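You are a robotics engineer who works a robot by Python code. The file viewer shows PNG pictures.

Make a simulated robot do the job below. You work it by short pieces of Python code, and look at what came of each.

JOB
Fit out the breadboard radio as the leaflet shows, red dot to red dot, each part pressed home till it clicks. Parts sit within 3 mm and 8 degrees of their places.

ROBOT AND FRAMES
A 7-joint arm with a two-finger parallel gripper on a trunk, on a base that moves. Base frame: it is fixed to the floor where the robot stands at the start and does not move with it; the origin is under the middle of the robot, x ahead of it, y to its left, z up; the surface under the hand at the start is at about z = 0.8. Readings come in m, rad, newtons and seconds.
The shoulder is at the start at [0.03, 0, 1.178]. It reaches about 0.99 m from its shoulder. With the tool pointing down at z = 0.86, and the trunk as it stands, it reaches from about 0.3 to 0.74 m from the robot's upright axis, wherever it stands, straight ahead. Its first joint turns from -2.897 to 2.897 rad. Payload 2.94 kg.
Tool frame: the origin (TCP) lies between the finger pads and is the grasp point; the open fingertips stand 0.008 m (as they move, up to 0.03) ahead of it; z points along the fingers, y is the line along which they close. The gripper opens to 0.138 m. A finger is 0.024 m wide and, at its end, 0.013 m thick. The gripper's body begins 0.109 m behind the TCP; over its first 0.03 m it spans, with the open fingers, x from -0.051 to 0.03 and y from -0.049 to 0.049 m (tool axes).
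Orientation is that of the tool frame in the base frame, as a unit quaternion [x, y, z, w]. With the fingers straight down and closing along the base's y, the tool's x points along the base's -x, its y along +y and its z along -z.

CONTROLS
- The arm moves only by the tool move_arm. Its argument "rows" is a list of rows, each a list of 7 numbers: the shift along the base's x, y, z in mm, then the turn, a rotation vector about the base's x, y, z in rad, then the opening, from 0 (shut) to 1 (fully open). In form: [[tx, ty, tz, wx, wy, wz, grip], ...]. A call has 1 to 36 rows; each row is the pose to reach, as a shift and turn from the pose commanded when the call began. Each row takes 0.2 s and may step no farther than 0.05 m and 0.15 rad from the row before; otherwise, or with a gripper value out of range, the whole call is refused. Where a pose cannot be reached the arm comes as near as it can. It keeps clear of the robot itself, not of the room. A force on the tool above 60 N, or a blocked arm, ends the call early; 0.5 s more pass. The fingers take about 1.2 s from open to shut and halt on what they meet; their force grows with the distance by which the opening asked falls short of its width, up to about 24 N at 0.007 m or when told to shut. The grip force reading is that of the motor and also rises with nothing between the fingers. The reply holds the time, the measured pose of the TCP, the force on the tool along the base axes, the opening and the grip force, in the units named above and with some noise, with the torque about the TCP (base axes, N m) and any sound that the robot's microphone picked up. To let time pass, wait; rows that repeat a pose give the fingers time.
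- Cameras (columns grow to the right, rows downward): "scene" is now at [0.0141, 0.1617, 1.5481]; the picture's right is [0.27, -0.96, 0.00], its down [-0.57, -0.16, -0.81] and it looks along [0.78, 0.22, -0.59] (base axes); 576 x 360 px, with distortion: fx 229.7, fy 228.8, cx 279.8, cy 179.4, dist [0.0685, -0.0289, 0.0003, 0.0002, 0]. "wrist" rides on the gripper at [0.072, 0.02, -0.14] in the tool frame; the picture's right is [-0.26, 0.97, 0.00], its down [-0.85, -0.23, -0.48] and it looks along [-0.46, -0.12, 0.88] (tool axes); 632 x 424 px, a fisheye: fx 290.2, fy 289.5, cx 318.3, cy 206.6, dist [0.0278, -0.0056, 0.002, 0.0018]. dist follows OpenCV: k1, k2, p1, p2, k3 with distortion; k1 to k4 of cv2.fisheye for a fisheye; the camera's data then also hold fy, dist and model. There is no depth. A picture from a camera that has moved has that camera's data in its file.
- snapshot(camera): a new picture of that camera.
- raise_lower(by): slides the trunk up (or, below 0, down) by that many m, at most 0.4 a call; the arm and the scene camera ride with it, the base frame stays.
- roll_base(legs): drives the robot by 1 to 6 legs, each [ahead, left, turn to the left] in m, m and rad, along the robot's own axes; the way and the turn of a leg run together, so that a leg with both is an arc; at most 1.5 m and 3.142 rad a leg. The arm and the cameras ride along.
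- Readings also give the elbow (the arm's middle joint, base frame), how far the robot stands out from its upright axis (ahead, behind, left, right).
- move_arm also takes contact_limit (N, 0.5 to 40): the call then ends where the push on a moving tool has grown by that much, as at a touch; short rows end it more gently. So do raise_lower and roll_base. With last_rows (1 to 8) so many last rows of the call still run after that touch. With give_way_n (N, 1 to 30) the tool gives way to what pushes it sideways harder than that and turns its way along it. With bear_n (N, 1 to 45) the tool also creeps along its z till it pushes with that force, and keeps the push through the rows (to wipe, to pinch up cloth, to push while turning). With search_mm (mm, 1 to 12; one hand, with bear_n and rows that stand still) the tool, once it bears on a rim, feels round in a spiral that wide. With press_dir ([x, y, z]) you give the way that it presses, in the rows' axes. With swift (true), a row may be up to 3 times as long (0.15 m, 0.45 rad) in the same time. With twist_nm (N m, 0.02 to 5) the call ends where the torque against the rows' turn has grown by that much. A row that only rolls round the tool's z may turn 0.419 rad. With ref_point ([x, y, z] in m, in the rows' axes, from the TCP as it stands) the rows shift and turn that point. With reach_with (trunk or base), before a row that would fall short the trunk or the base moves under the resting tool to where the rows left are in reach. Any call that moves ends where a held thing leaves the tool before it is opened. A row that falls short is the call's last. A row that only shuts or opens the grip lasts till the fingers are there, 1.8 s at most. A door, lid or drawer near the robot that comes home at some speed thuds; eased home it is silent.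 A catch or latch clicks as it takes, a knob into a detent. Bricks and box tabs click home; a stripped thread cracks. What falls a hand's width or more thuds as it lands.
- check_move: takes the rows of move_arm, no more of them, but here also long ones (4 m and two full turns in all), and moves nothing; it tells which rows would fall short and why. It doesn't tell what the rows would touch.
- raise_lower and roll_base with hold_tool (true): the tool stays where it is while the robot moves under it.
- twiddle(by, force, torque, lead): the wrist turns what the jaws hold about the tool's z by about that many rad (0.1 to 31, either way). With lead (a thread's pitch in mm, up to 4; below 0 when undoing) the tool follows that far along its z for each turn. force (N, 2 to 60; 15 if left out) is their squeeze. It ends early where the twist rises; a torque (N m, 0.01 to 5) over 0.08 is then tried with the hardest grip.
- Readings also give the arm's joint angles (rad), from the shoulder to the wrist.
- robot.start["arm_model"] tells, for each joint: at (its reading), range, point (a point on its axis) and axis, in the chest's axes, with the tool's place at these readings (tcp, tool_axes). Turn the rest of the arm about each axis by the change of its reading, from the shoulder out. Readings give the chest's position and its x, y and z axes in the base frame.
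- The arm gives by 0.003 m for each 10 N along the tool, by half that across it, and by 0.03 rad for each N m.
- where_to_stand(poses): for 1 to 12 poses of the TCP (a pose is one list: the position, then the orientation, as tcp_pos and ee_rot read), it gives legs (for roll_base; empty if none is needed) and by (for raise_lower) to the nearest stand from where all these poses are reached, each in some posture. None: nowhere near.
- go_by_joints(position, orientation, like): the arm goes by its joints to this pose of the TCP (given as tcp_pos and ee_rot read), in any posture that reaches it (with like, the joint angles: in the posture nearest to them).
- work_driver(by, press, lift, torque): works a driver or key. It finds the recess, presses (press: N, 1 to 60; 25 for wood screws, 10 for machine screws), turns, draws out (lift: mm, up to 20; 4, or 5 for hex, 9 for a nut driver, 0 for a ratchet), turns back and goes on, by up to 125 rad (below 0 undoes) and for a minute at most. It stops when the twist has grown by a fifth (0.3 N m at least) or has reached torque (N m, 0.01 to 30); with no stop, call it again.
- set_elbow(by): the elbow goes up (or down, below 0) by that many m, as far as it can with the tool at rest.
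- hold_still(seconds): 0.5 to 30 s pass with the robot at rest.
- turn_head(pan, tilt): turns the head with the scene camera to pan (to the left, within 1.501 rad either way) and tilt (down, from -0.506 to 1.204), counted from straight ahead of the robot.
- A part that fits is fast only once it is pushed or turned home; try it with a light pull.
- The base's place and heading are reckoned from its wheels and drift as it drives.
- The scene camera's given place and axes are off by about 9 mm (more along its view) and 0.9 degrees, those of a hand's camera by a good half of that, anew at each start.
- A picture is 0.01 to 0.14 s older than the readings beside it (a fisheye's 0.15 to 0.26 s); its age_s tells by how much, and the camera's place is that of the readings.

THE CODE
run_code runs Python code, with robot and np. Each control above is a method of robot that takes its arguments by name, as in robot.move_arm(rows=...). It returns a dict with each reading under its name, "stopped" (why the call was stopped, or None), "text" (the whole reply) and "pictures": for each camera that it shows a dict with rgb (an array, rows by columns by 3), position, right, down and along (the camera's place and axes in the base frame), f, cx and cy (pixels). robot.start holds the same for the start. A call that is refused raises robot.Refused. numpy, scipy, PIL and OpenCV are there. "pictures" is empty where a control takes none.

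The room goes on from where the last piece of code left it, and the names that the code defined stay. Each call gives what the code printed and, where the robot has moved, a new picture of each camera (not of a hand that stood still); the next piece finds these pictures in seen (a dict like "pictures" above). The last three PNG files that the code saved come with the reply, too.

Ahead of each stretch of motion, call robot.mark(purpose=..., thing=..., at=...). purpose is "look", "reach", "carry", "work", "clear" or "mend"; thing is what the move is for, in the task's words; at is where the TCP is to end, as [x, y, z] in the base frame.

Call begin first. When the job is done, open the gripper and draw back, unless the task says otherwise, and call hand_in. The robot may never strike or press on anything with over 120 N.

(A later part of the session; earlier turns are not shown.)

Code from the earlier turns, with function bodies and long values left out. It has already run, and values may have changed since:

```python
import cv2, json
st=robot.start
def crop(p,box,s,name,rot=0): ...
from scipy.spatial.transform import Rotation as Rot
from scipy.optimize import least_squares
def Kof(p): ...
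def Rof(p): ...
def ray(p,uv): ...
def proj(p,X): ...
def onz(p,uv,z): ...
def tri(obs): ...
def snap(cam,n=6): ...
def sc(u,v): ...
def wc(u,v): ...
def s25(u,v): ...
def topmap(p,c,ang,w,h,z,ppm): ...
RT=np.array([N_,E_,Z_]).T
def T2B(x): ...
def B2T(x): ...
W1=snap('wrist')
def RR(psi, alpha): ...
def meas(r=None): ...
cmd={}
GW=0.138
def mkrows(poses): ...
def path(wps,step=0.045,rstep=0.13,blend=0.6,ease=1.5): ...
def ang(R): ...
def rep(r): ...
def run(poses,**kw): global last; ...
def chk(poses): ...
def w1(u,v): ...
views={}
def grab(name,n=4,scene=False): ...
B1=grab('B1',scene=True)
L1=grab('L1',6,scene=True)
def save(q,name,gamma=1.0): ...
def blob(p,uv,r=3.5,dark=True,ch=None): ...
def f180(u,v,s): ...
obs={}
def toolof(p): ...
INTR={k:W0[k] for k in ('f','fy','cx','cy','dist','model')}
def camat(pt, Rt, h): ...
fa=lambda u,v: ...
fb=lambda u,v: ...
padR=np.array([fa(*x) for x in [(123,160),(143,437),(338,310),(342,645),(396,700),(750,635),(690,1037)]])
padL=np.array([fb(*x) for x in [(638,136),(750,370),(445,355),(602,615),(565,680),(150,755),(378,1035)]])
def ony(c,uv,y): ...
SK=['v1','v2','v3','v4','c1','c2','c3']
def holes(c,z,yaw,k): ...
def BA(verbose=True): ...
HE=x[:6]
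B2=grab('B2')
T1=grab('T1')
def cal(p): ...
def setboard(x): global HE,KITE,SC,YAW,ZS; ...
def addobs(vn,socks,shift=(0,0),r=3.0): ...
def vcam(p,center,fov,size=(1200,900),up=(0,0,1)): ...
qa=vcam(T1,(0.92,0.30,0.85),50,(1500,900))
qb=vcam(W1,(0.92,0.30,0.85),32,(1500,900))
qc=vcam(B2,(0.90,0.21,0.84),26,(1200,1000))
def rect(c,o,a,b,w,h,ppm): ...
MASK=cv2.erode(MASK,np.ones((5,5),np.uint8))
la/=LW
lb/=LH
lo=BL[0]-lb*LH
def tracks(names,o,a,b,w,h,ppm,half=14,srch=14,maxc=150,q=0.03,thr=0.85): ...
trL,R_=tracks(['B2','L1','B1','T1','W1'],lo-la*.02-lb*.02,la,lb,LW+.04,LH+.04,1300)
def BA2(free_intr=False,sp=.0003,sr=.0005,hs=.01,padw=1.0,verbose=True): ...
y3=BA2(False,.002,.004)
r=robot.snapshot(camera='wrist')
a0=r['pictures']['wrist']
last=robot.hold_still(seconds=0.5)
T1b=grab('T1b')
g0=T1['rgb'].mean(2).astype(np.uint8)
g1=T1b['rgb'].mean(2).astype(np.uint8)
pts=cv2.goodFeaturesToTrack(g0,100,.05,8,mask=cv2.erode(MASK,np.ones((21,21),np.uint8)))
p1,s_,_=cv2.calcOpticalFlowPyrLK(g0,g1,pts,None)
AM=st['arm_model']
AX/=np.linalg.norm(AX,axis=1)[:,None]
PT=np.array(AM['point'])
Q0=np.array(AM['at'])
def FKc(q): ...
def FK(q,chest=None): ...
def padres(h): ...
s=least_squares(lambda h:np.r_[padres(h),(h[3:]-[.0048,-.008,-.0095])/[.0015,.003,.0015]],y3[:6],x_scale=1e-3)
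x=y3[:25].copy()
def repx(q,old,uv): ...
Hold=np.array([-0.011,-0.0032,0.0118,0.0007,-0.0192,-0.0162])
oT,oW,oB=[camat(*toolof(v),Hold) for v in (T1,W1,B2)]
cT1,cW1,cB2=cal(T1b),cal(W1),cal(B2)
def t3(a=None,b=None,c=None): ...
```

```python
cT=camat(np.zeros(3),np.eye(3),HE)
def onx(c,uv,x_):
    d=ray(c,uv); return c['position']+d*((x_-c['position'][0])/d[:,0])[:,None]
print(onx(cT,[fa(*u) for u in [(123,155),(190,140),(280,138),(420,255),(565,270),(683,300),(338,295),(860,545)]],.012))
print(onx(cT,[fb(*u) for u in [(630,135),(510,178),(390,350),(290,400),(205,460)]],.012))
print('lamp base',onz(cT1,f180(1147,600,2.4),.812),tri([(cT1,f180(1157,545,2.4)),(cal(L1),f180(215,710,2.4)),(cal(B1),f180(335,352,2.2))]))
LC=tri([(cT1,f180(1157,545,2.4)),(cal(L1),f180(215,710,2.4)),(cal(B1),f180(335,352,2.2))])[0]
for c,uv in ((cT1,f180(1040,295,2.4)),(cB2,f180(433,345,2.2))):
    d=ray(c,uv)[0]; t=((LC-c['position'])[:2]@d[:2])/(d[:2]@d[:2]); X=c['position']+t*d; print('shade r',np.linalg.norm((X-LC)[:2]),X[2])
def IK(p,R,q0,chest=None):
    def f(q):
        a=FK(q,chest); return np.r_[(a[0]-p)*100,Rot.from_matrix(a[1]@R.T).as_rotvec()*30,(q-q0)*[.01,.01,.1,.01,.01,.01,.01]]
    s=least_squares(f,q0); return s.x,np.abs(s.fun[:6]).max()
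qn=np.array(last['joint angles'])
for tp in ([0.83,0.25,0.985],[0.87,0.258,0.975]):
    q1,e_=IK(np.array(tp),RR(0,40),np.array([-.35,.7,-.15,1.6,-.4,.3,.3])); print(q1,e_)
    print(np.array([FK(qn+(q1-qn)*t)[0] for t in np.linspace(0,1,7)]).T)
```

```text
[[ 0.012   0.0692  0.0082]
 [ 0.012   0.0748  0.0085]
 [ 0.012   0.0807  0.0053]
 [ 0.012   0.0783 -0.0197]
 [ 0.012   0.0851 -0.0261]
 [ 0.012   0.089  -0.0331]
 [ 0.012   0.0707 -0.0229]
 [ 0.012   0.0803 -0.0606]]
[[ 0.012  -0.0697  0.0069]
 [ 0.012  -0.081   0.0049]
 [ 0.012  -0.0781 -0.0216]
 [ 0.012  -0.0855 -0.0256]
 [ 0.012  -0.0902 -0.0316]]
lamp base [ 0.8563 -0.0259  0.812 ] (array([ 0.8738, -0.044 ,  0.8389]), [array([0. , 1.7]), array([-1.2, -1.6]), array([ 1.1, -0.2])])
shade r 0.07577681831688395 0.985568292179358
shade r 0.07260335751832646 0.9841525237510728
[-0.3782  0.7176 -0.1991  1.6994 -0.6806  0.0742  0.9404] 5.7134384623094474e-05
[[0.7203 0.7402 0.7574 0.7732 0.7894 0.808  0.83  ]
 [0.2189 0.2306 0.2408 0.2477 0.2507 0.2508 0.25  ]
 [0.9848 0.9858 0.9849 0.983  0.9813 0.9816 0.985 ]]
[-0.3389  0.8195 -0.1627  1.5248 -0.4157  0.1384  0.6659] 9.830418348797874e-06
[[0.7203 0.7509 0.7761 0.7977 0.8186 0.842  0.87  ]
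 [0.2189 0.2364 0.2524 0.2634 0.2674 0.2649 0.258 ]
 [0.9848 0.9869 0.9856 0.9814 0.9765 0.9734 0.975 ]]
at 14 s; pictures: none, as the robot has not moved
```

```python
def settle(name,n=4,scene=False):
    global last
    last=robot.hold_still(seconds=0.5); return grab(name,n,scene)
def quat(R): return Rot.from_matrix(RT@R).as_quat().tolist()
robot.mark(purpose='reach',thing='blue valve',at=T2B([0.93,0.258,0.907]).tolist())
tp=np.array([0.83,0.258,0.985]); q1,_=IK(tp,RR(0,40),np.array([-.35,.7,-.15,1.6,-.4,.3,.3]))
last=robot.go_by_joints(position=T2B(tp).tolist(),orientation=quat(RR(0,40)),like=q1.tolist()); rep(last)
last=robot.raise_lower(by=-0.15,hold_tool=True); rep(last)
cmd['p'],cmd['R']=tp,RR(0,40)
T2=settle('T2'); print(toolof(T2)[0],ang(toolof(T2)[1]),FK(last['joint angles'])[0])
qa=vcam(T2,(0.92,0.28,0.86),65,(1500,1000)); save(qa,'a.png',0.8)
```

```text
t 18.4 p [0.8281 0.2578 0.9845] ang [ 0.26 39.95 -0.2 ] F [ 0.5 -0.9 -0.1] T [-0.02  0.02  0.  ] w 0.1377 gf 0.1 stop None
   q [-0.393, 0.719, -0.201, 1.693, -0.688, 0.084, 0.953] base [0.0501, 0.1719, 0.461] chest z 1.1785 []
t 21.2 p [0.8285 0.2581 0.985 ] ang [ 0.26 39.95 -0.2 ] F [ 0.3 -0.8  0.1] T [-0.    0.04 -0.04] w 0.1377 gf 0.1 stop None
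   q [-0.133, 0.492, 0.152, 1.588, -0.564, 0.438, 0.677] base [0.0501, 0.1719, 0.461] chest z 1.0313 []
[0.8303 0.259  0.9847] [ 0.31 39.92 -0.14] [0.8315 0.258  0.9854]
at 22 s; pictures: scene, wrist, a.png
```

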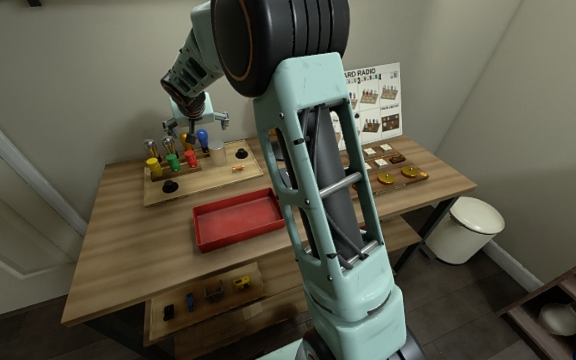

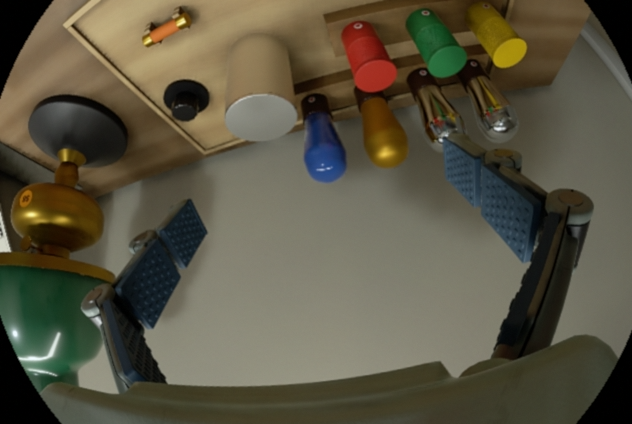

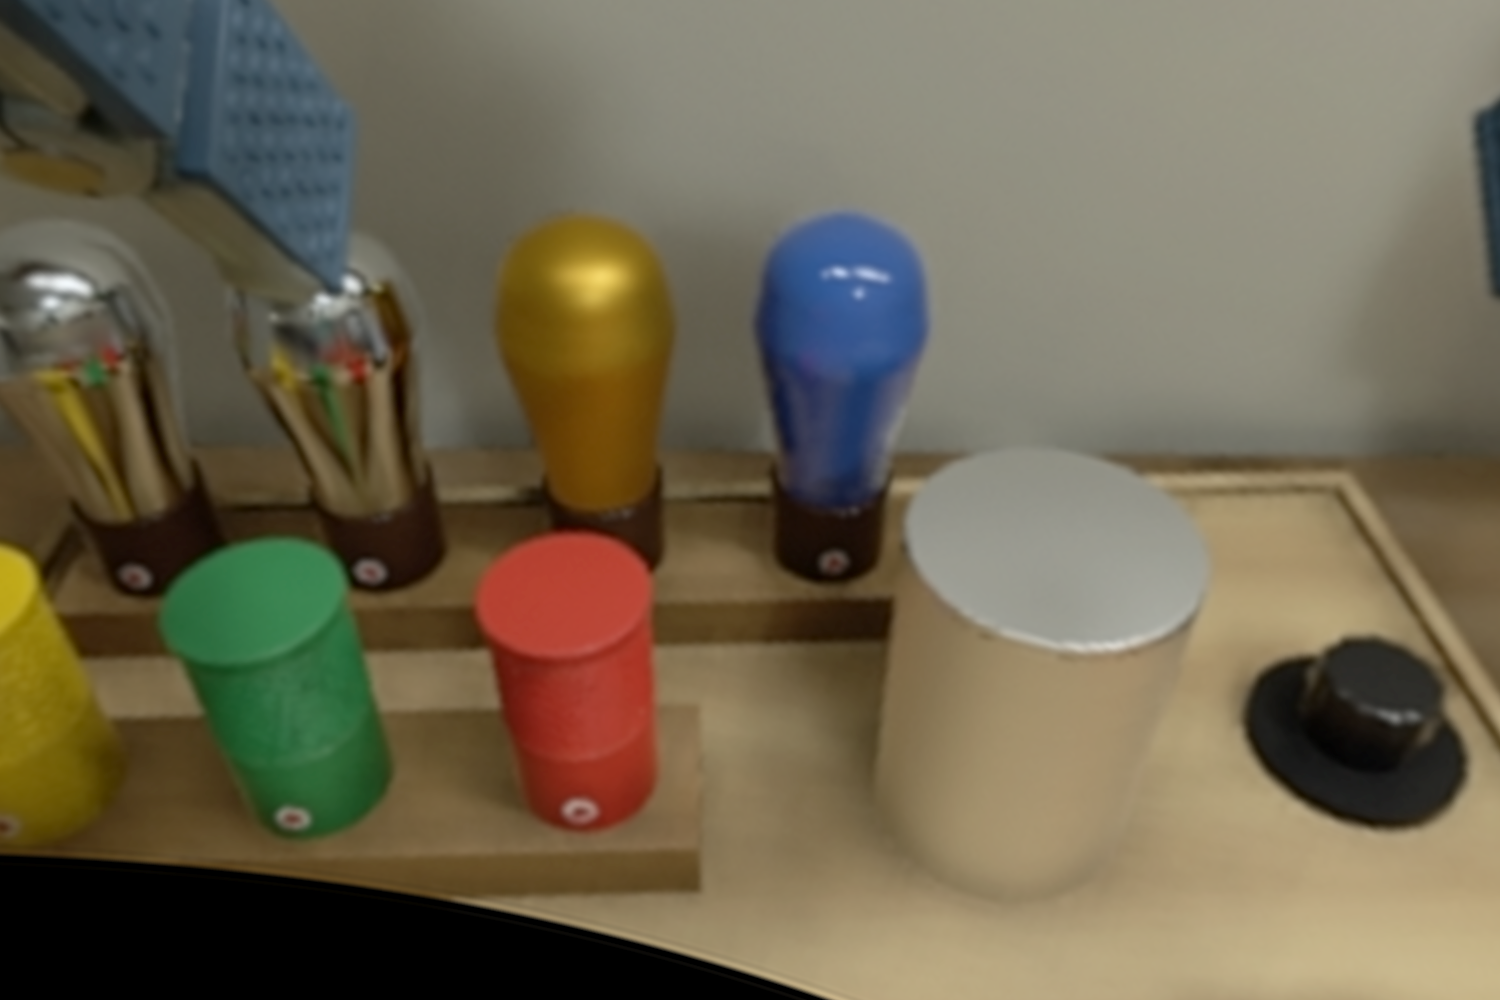

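```python
from scipy.ndimage import map_coordinates
def frame(pose):  # n,e,z,lean_n,lean_e
    return np.array(pose[:3]),Rot.from_rotvec([-pose[4],pose[3],0]).as_matrix()
def lpts(pose,prof,S):
    o,R=frame(pose); prof=np.array(prof); i=S[:,0].astype(int); t=S[:,1:2]
    rz=prof[i]*(1-t)+prof[np.minimum(i+1,len(prof)-1)]*t
    return o+np.c_[rz[:,0]*np.cos(S[:,2]),rz[:,0]*np.sin(S[:,2]),rz[:,1]]@R.T
def lmask(c,pose,prof,sc=1):
    m=np.zeros((c['rgb'].shape[0]*sc,c['rgb'].shape[1]*sc),np.uint8); ph=np.linspace(0,2*np.pi,72)
    rings=[(proj(c,lpts(pose,prof,np.c_[np.full(72,i),0*ph,ph]))+.5)*sc-.5 for i in range(len(prof))]
    for a,b in zip(rings[:-1],rings[1:]): cv2.fillConvexPoly(m,cv2.convexHull(np.round(np.r_[a,b]*16).astype(np.int32)),1,shift=4)
    return m
def silh(c,pose,prof,ds=.001):
    o,R=frame(pose); C=R.T@(c['position']-o); rho=np.hypot(*C[:2]); pc=np.arctan2(C[1],C[0]); prof=np.array(prof); S=[];S2=[]
    nr=np.diff(prof[:,1]); nz=-np.diff(prof[:,0])
    face=lambda i,ph: nr[i]*(rho*np.cos(ph-pc)-prof[i,0])+nz[i]*(C[2]-prof[i,1])
    for i in range(len(prof)-1):
        if abs(nr[i])>1e-6:
            k=(prof[i,0]-nz[i]/nr[i]*(C[2]-prof[i,1]))/rho
            if abs(k)<1:
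                m=max(1,int(np.hypot(nr[i],nz[i])/ds))
                for t in (np.arange(m)+.5)/m:
                    for s_ in (1,-1): S.append([i,t,pc+s_*np.arccos(k)]); S2.append([i,t+.01,pc+s_*np.arccos(k)])
        if i>0 and prof[i,0]>1e-4:
            for ph in np.arange(0,2*np.pi,ds/prof[i,0]):
                if face(i,ph)*face(i-1,ph)<0: S.append([i,0,ph]); S2.append([i,0,ph+.01])
    S=np.array(S); uv=proj(c,lpts(pose,prof,S)); t=proj(c,lpts(pose,prof,np.array(S2)))-uv; t/=np.linalg.norm(t,axis=1)[:,None]; n=np.c_[-t[:,1],t[:,0]]
    m=lmask(c,pose,prof,3); g=lambda P: map_coordinates(m,[(P[:,1]+.5)*3-.5,(P[:,0]+.5)*3-.5],order=0,cval=1)
    a,b=g(uv+n*.9),g(uv-n*.9); ok=a!=b; n[a==1]*=-1
    return S[ok],uv[ok],n[ok]
def edges(c,uv,n,rng):
    s=np.arange(-rng-.5,rng+.51,.125); P=uv[:,None]+s[None,:,None]*n[:,None]
    V=np.stack([map_coordinates(c['fl'][...,k],[P[...,1],P[...,0]],order=3,mode='nearest') for k in range(3)],-1)
    G=np.linalg.norm(V[:,8:]-V[:,:-8],axis=2); s=s[4:-4]; j=(G*np.exp(-s**2/(2*(rng*1.2)**2))).argmax(1); I=np.arange(len(j))
    for _ in range(8):
        j=j+np.where(G[I,np.minimum(j+1,len(s)-1)]>G[I,j],1,np.where(G[I,np.maximum(j-1,0)]>G[I,j],-1,0))
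    return s[j],np.where((j>0)&(j<len(s)-1),G[I,j],0)
def fitl(x0,model,items,extra=None,rngs=(4,3,2,1.5),gmin=7,verbose=True):
    """model(x)-> list of (cam,pose,prof); items: list of valid masks (or None / callable)"""
    x=np.array(x0,float)
    for rng in rngs:
        D=[]
        for (c,pose,prof),mk in zip(model(x),items):
            S,uv,n=silh(c,pose,prof); d,g=edges(c,uv,n,rng); ok=g>gmin
            if callable(mk): ok&=mk(uv,lpts(pose,prof,S))
            elif mk is not None: ok&=map_coordinates(mk,[uv[:,1],uv[:,0]],order=0)>0
            D.append((S[ok],(uv+n*d[:,None])[ok],n[ok]))
        def parts(x): return [((proj(c,lpts(pose,prof,S))-T)*n).sum(1) if len(S) else np.zeros(0) for (c,pose,prof),(S,T,n) in zip(model(x),D)]
        def f(x):
            r=np.concatenate(parts(x))/(rng*.25); r=np.sign(r)*np.sqrt(np.log1p(r*r))*.6
            return r if extra is None else np.r_[r,extra(x)]
        s=least_squares(f,x,x_scale=1e-3); x=s.x
    sd=np.sqrt(np.abs(np.diag(np.linalg.pinv(s.jac.T@s.jac))))
    if verbose: print('fit n',[len(d[0]) for d in D],'med',[round(float(np.median(np.abs(r))),2) if len(r) else None for r in parts(x)])
    return x,sd
def drawl(q,pose,prof,col=(0,255,255)):
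    for u in silh(q,pose,prof,.0015)[1]: cv2.circle(q['rgb'],tuple(np.round(u*8).astype(int).tolist()),10,col,-1,cv2.LINE_AA,3)
def drawp(q,X,col=(255,0,255),r=2):
    for u in proj(q,np.array(X).reshape(-1,3)): cv2.circle(q['rgb'],tuple(np.round(u*8).astype(int).tolist()),r*8,col,-1,cv2.LINE_AA,3)
def occl(c,objs,base=None,d=7):
    m=np.zeros((424,632),np.uint8)
    for pose,prof in objs: m|=lmask(c,pose,prof)
    m=1-cv2.dilate(m,np.ones((d,d),np.uint8)); return m if base is None else m*base
def vprof(a): return [(0,0),(a[0],0),(a[0],a[1]),(a[2],a[1]),(a[3],a[4]),(a[5],a[6]),(a[7],a[8]),(a[9],a[10]),(0,a[11])]
def cprof(a): return [(0,0),(a[0],0),(a[0],a[2]-.002),(a[1],a[2]-.002),(a[1],a[2]),(0,a[2])]
def cyl(r,h): return [(0,0),(r,0),(r,h),(0,h)]
va0=np.array([.015,.023,.013,.016,.042,.021,.072,.018,.086,.0115,.094,.098]); ca0=np.array([.015,.017,.056])
cT2=cal(T2)
X0=np.r_[.827,.942,.258,.942,.318,.942,.378,.942,.438,.862,.315,.862,.375,.862,.435,.871,.219,.810,.03,.08,va0,ca0,np.zeros(12)]
def objs(x):
    return [([*x[1+2*i:3+2*i],x[0],0,0],vprof(x[20:32])) for i in range(4)]+[([*x[9+2*i:11+2*i],x[0],0,0],cprof(x[32:35])) for i in range(3)]+[([*x[15:18],0,0],cyl(*x[18:20]))]
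def devcam(v,d):
    pt,Rt=toolof(v); c=camat(pt+d[:3],Rot.from_rotvec(d[3:]).as_matrix()@Rt,HE); c.update(rgb=v['rgb'],fl=v['fl']); return c
def tcams(x): return [cT2,devcam(T1b,x[35:41]),devcam(W1,x[41:47])]
mod=lambda x:[(c,*o) for c in tcams(x) for o in objs(x)]
ex=lambda x:np.r_[(x[20:32]-va0)/.004,x[35:47]/np.tile([.0005]*3+[.0015]*3,2)]
xt=X0
for rg in ((6,4),(3,2,1.5)):
    O=objs(xt); its=[occl(c,O[4:],MASK) if i<4 else MASK for c in tcams(xt) for i in range(8)]
    xt,sd=fitl(xt,mod,its,ex,rg)
print(xt[:20],sd[:20],xt[20:35],xt[35:],sep='\n')
qa=vcam(T2,(0.92,0.32,0.86),60,(1500,1000))
for o in objs(xt): drawl(qa,*o)
save(qa,'a.png',0.8)
```

```text
fit n [292, 242, 199, 189, 222, 223, 212, 276, 230, 234, 30, 6, 226, 115, 193, 305, 285, 218, 179, 185, 244, 241, 243, 322] med [0.26, 0.37, 1.05, 1.04, 0.3, 0.27, 0.27, 0.2, 0.17, 0.34, 0.18, 4.51, 0.32, 0.48, 0.32, 0.18, 0.19, 0.32, 2.22, 1.5, 0.24, 0.25, 0.36, 0.29]
fit n [303, 253, 165, 196, 224, 220, 207, 263, 227, 232, 21, 26, 229, 121, 180, 296, 280, 223, 143, 141, 239, 236, 240, 320] med [0.28, 0.24, 0.22, 0.48, 0.25, 0.16, 0.19, 0.16, 0.16, 0.23, 0.1, 0.64, 0.24, 0.31, 0.17, 0.13, 0.2, 0.18, 0.45, 0.42, 0.22, 0.24, 0.24, 0.22]
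[0.8251 0.9426 0.259  0.9405 0.3192 0.9372 0.3792 0.9367 0.4406 0.8654 0.3154 0.8626 0.3756 0.8598 0.4358 0.8751 0.2195 0.8054 0.0295 0.0831]
[0.0004 0.0005 0.0001 0.0005 0.0001 0.0005 0.0002 0.0005 0.0003 0.0003 0.0001 0.0003 0.0002 0.0003 0.0003 0.0004 0.0001 0.0005 0.0001 0.0002]
[0.0153 0.0278 0.014  0.0153 0.0407 0.021  0.0717 0.0176 0.0876 0.0135 0.0923 0.0994 0.016  0.017  0.0573]
[ 0.0005 -0.      0.     -0.0021 -0.0008 -0.0009 -0.0003  0.0007 -0.0004 -0.0028  0.0018  0.0034]
at 22 s; pictures: a.png
```

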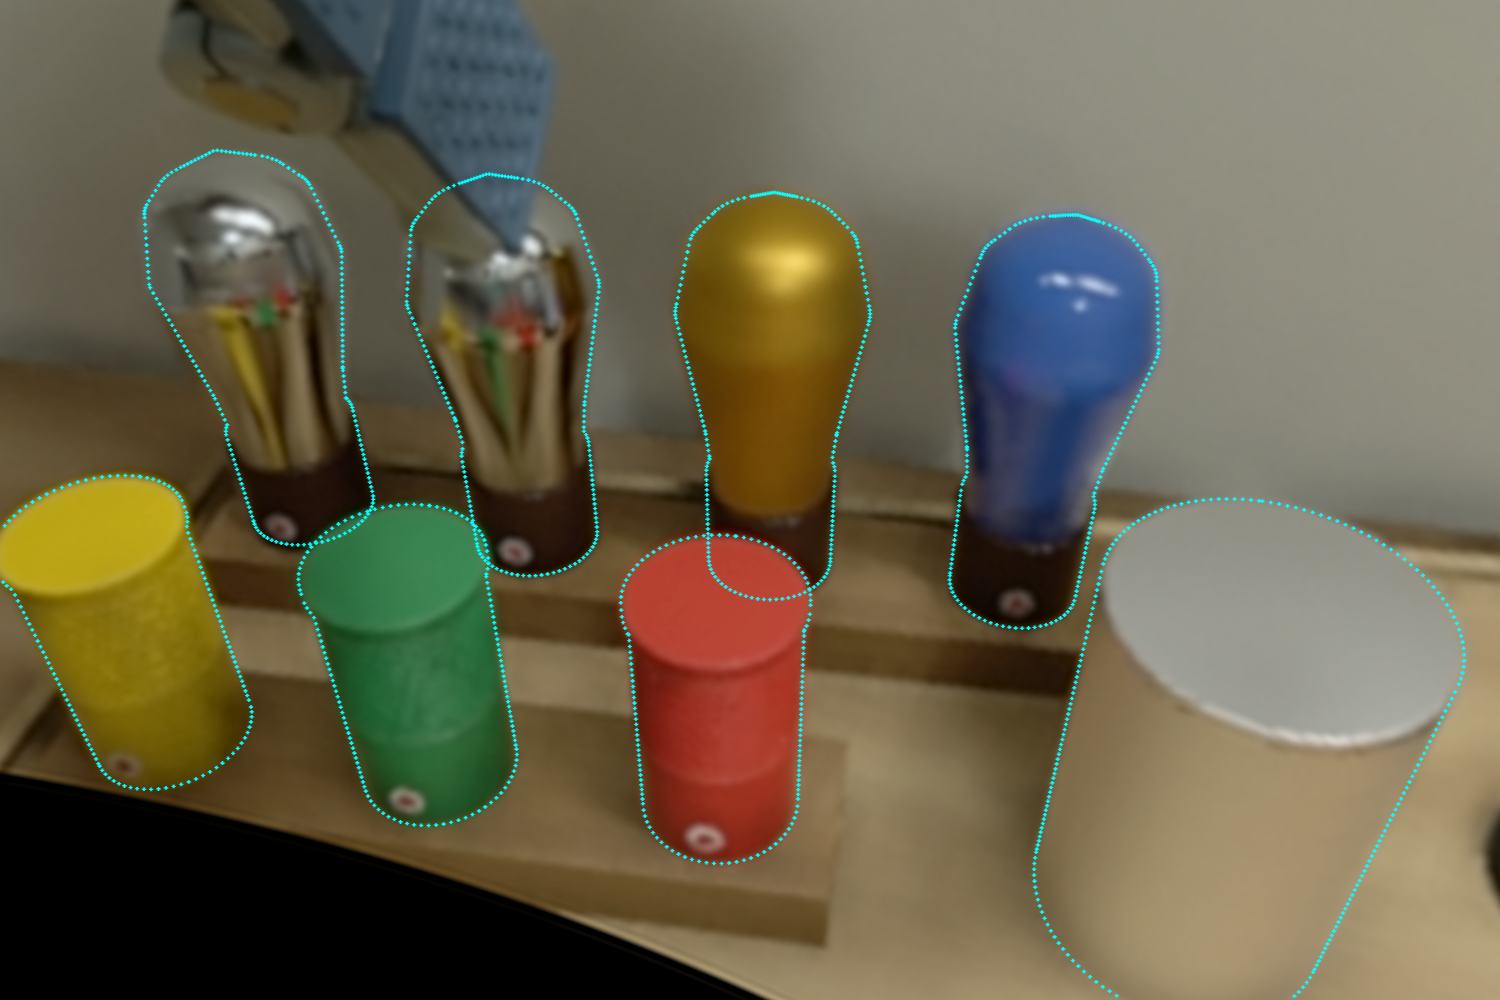

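```python
VP=vprof(xt[20:32]); CP=cprof(xt[32:35]); O=objs(xt)
def dotaz(c,uv,pose,r):
    o,R=frame(pose); C=R.T@(c['position']-o); d=R.T@ray(c,uv)[0]
    a=d[:2]@d[:2]; b=C[:2]@d[:2]; t=(-b-np.sqrt(b*b-a*(C[:2]@C[:2]-r*r)))/a; X=C+t*d
    return round(float(np.degrees(np.arctan2(-X[1],-X[0]))),1),round(float(X[2]),4)
for i,uv in ((0,(1017,603)),(2,(514,552)),(3,(279,528)),(4,(705,839)),(5,(407,801)),(6,(124,766))): print(i,dotaz(qa,uv,O[i][0],.0156 if i<4 else .0162))
Rg=RR(2.6,40); Cg=np.array([*xt[1:3],xt[0]+.072])
run(path([(Cg-Rg[:,2]*.062,Rg,.049/GW)]))
T3=settle('T3'); print(toolof(T3)[0],ang(toolof(T3)[1]),FK(last['joint angles'])[0],cmd['p'])
qa=vcam(T3,Cg,55,(1400,1100))
for o in O[:2]: drawl(qa,*o)
pt,Rt=toolof(T3); w=last['gripper_width']/2
drawp(qa,[pt+Rt@[a,s_*w,z] for a in (-.0113,.0113) for s_ in (1,-1) for z in (0,.01,.02,.03)])
save(qa,'a.png',0.8)
```

```text
0 (3.0, 0.0082)
2 (0.9, 0.0077)
3 (-1.8, 0.0054)
4 (2.4, 0.0078)
5 (2.5, 0.0078)
6 (1.2, 0.0073)
t 23.2 p [0.9038 0.2567 0.9465] ang [ 2.58 40.07 -0.07] F [ 0.2  0.1 -0.4] T [ 0.01 -0.02  0.03] w 0.0488 gf 0.1 stop None
   q [-0.072, 0.728, 0.209, 1.316, -0.532, 0.461, 0.538] base [0.0501, 0.1719, 0.461] chest z 1.0312 ["joints allow a turn about the tool's z of: [3.491, -3.84]"]
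[0.9038 0.2568 0.9435] [ 2.52 40.03 -0.03] [0.9044 0.2569 0.9457] [0.9028 0.2572 0.9446]
at 24 s; pictures: scene, wrist, a.png
```

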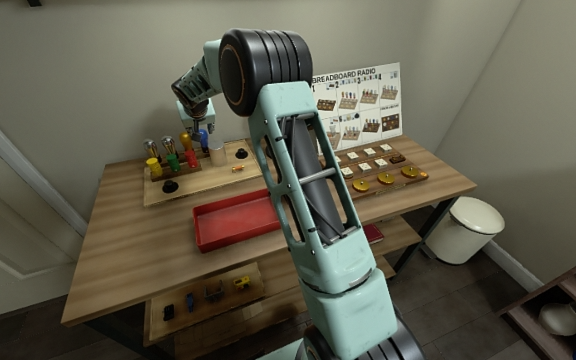

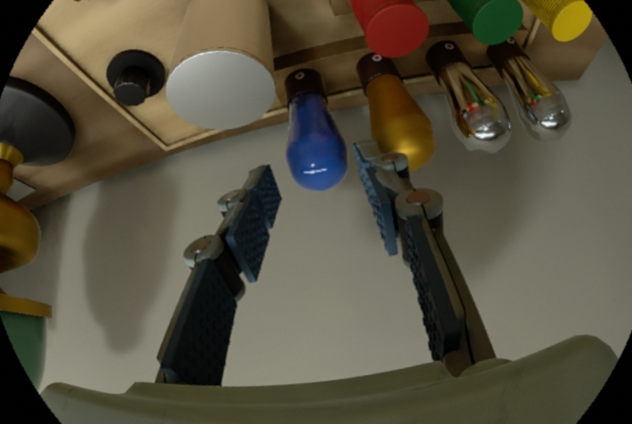

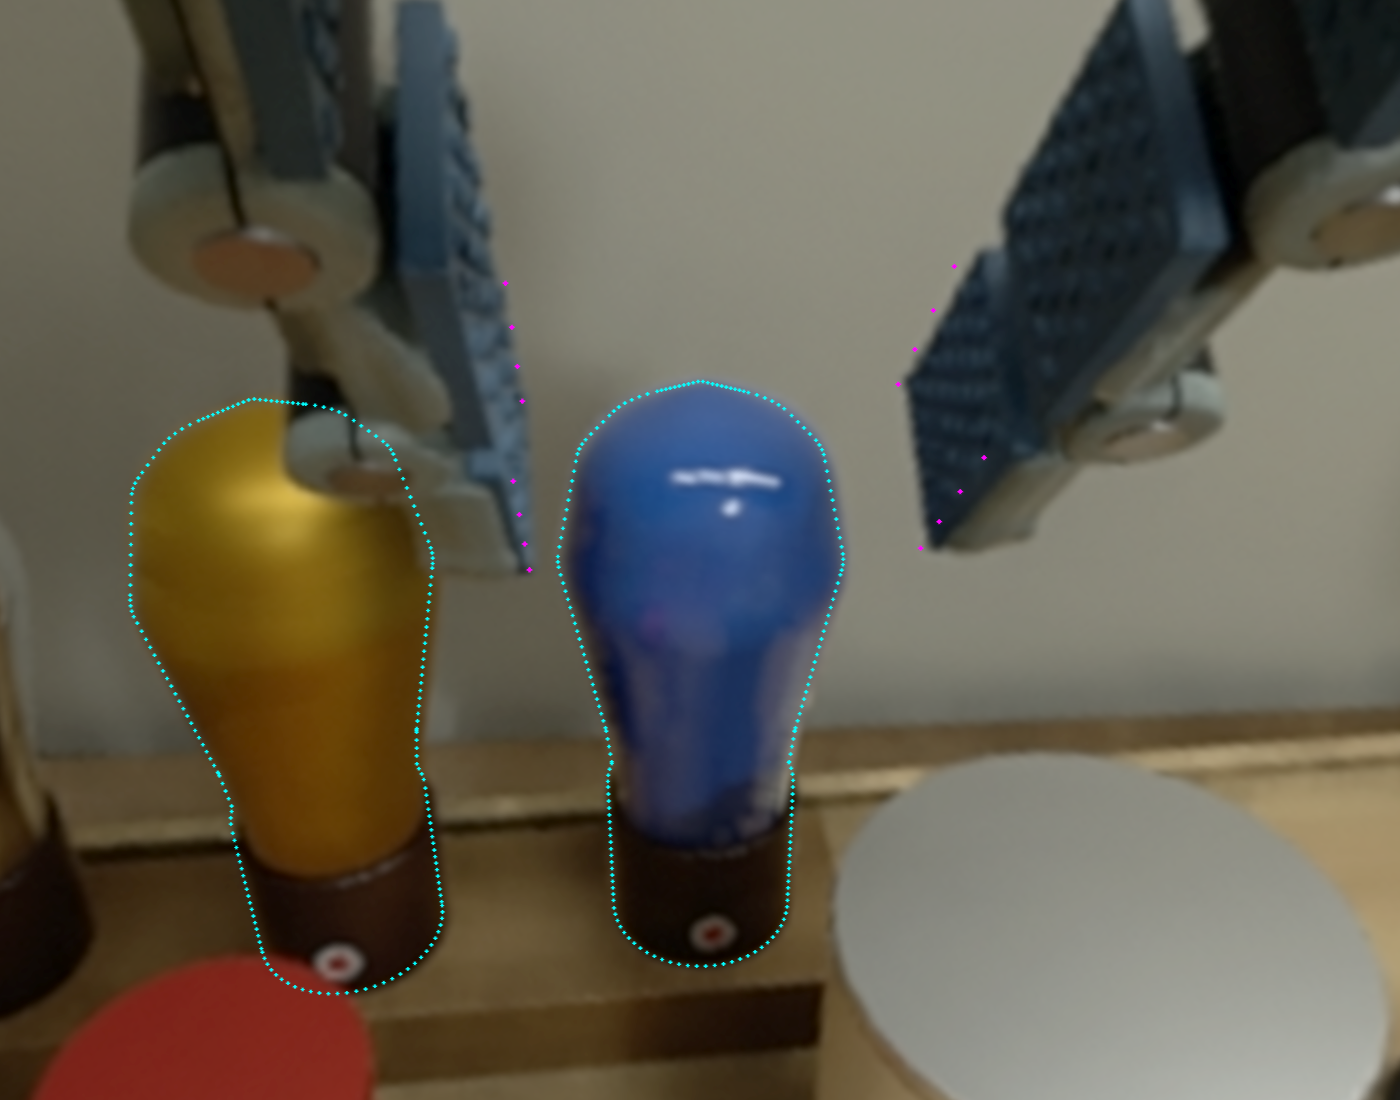

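```python
Pg=Cg-Rg[:,2]*.015
run(path([(Pg,Rg,.049/GW)],step=.02),contact_limit=4)
if not last['stopped']:
    run([(Pg,Rg,0.0)])
    G1=settle('G1'); rep(last); print(toolof(G1)[0],ang(toolof(G1)[1]),FK(last['joint angles'])[0],cmd['p'])
    qa=vcam(G1,Cg-[0,0,.025],50,(1300,1100)); drawl(qa,*O[0]); drawl(qa,*O[1]); save(qa,'a.png',0.7)
```

```text
t 26.1 p [0.9332 0.2595 0.9074] ang [ 2.58 40.07 -0.07] F [ 0.1  0.  -0.1] T [ 0.01  0.02 -0.01] w 0.0488 gf 0.1 stop None
   q [-0.082, 0.857, 0.201, 1.187, -0.536, 0.456, 0.522] base [0.0501, 0.1719, 0.461] chest z 1.0312 ["joints allow a turn about the tool's z of: [3.491, -3.84]"]
t 27.4 p [0.9318 0.2586 0.9081] ang [ 2.58 40.07 -0.07] F [ 0.4  0.  -0.3] T [0.03 0.04 0.  ] w 0.0425 gf 23.7 stop None
   q [-0.082, 0.857, 0.199, 1.19, -0.536, 0.452, 0.524] base [0.0501, 0.1719, 0.461] chest z 1.0312 ['mean force: [-0.03, -0.01, 0.2]', "joints allow a turn about the tool's z of: [3.491, -3.84]"]
t 27.9 p [0.9318 0.2586 0.9081] ang [ 2.58 40.07 -0.07] F [0.  0.  0.4] T [ 0.02  0.01 -0.02] w 0.0425 gf 24.0 stop None
   q [-0.082, 0.857, 0.199, 1.19, -0.536, 0.452, 0.524] base [0.0501, 0.1719, 0.461] chest z 1.0312 ['mean force: [-0.19, -0.39, -0.08]']
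[0.9342 0.2594 0.9071] [ 2.68 39.99  0.07] [0.9345 0.2587 0.9081] [0.933  0.2585 0.9086]
at 28 s; pictures: scene, wrist, a.png
```

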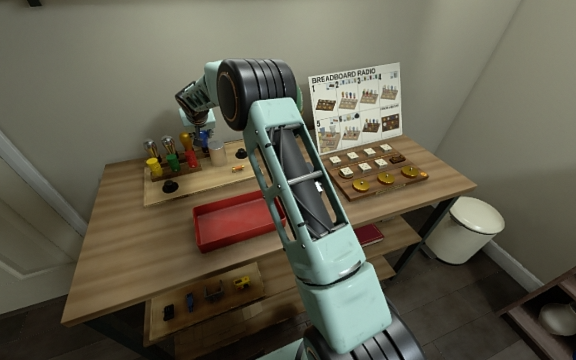

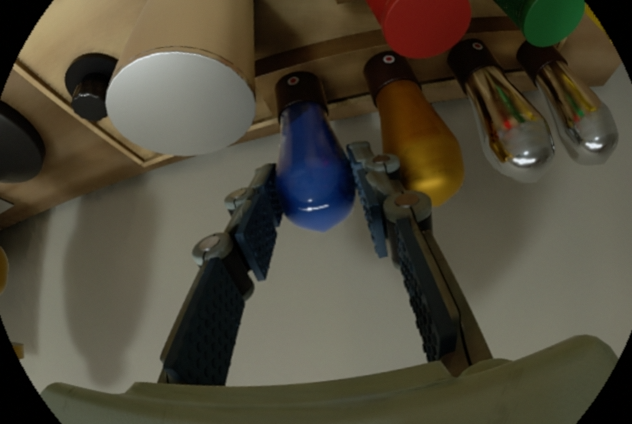

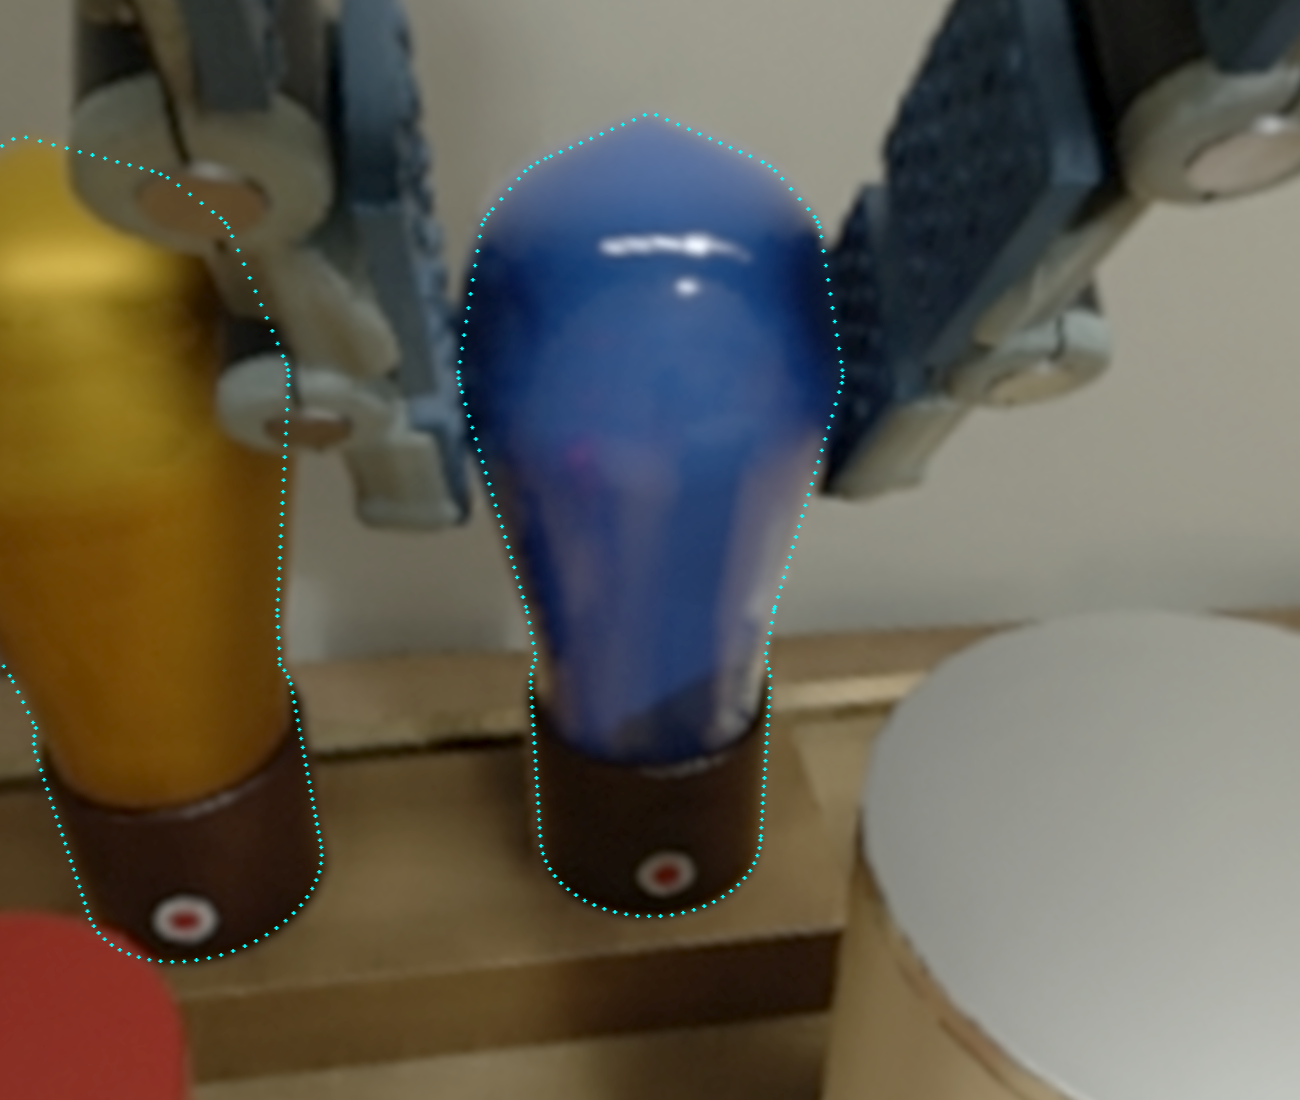

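```python
print(tri([(cB2,f180(162,815,2.2)),(cT1,f180(1310,757,2.4)),(cal(B1),f180(148,582,2.2))]),tri([(cB2,f180(401,773,2.2)),(cT1,f180(1457,656,2.4))]))
print(tri([(cB2,f180(346,832,2.2)),(cal(B1),f180(277,600,2.2))]),tri([(cB2,f180(180,857,2.2)),(cal(B1),f180(160,615,2.2)),(cT1,f180(1394,773,2.4))]))
crop(T3['scene'] if 'scene' in T3 else L1['scene'],(260,180,340,240),10,'a.png')
# held-part pose in the tool frame (from the picture at the grip)
def inhand(v,pose):
    pt,Rt=toolof(v); o,R=frame(pose); return Rt.T@(o-pt),Rt.T@R
print(inhand(G1,O[0][0]))
Rb=RR(0.35,40)
ps=path([(Pg+[0,0,.03],Rg,0)],step=.015)
cp=cmd['p']; cmd['p']=Pg+[0,0,.03]
ps+=path([(Pg+[-.005,0,.105],Rg,0),([.72,.13,1.02],Rg,0),([.70,-.17,1.015],Rb,0),([.692,-.345,.962],Rb,0)],blend=2); cmd['p']=cp
print(len(ps)); chk(ps)
```

```text
(array([0.6849, 0.0453, 0.8711]), [array([-2.2, -0.8]), array([0.3, 0.8]), array([ 1.6, -0.3])]) (array([ 0.6846, -0.0711,  0.8688]), [array([-0.1, -1.3]), array([0.3, 1. ])])
(array([ 0.6531, -0.0557,  0.8779]), [array([-2. , -1.4]), array([1.5, 0.9])]) (array([0.659 , 0.0255, 0.874 ]), [array([-1.4,  0.1]), array([ 1. , -0.9]), array([0.4, 0.7])])
(array([ 0.0462, -0.0009,  0.0682]), array([[-0.7654, -0.035 , -0.6426],
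       [-0.0467,  0.9989,  0.0012],
       [ 0.6419,  0.031 , -0.7662]]))
23
every row is in reach
at 28 s; pictures: scene, wrist, a.png
```

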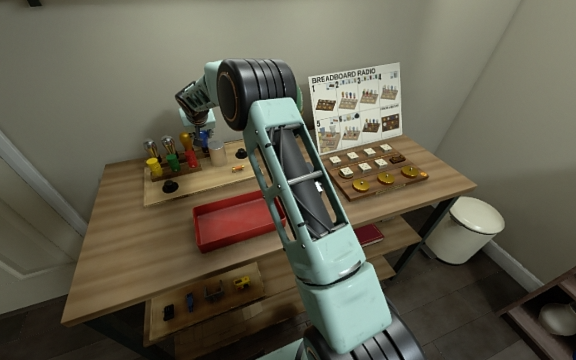

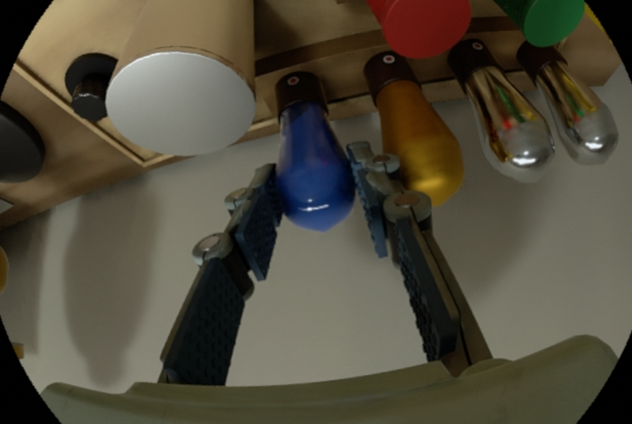

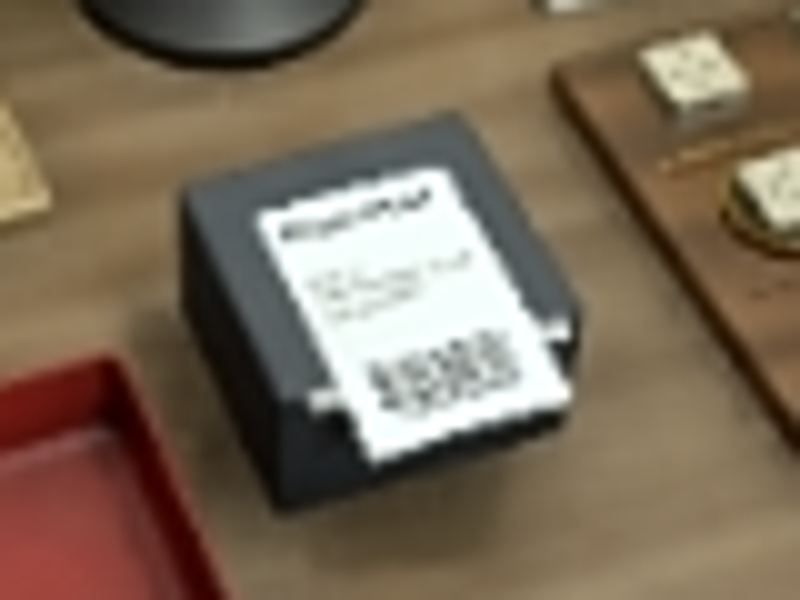

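```python
robot.mark(purpose='carry',thing='blue valve',at=T2B([.692,-.345,.922]).tolist())
run(path([(Pg+[0,0,.02],Rg,0)],step=.01),contact_limit=8)
if not last['stopped']:
    run(path([(Pg+[-.003,0,.105],Rg,0),([.72,.13,1.02],Rg,0),([.70,-.17,1.015],Rb,0),([.692,-.345,.962],Rb,0)],blend=2))
    H1=settle('H1'); rep(last); print(toolof(H1)[0],ang(toolof(H1)[1]),FK(last['joint angles'])[0],cmd['p'])
    qa=vcam(H1,[.70,-.345,.89],62,(1400,1200))
    pt,Rt=toolof(H1); ih=inhand(G1,O[0][0]); o=pt+Rt@ih[0]; ax=(Rt@ih[1])[:,2]; print(o,ax)
    drawl(qa,[*o,ax[0],ax[1]],VP)
    for s_ in SK: drawp(qa,holes(SC[s_],ZS,YAW,KITE))
    save(qa,'a.png',0.8)
```

```text
t 29.4 p [0.9329 0.2587 0.9296] ang [ 2.58 40.07 -0.07] F [-0.7 -0.  -0.7] T [ 0.    0.01 -0.05] w 0.0425 gf 23.5 stop None
   q [-0.073, 0.834, 0.218, 1.171, -0.52, 0.496, 0.499] base [0.0501, 0.1719, 0.461] chest z 1.0312 ["joints allow a turn about the tool's z of: [3.316, -3.84]"]
t 34.0 p [ 0.6918 -0.3463  0.9617] ang [ 0.18 40.09 -0.08] F [0.5 0.3 0.9] T [-0.    0.02  0.  ] w 0.0425 gf 23.6 stop None
   q [1.264, 0.801, 0.613, 1.248, 0.161, 0.733, -1.005] base [0.0501, 0.1719, 0.461] chest z 1.0291 ["joints allow a turn about the tool's z of: [4.363, -2.618]"]
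t 34.5 p [ 0.6924 -0.3456  0.9614] ang [ 0.18 40.09 -0.08] F [ 0.4  0.2 -0.5] T [-0.    0.02  0.  ] w 0.0425 gf 24.1 stop None
   q [1.264, 0.803, 0.613, 1.244, 0.161, 0.737, -1.005] base [0.0501, 0.1719, 0.461] chest z 1.0291 ['mean force: [0.0, -0.02, -0.81]']
[ 0.6936 -0.3453  0.9624] [ 0.24 40.04 -0.07] [ 0.691  -0.3459  0.963 ] [ 0.692 -0.345  0.962]
[ 0.7021 -0.3463  0.8804] [-0.001   0.0024  1.    ]
at 34 s; pictures: scene, wrist, a.png
```

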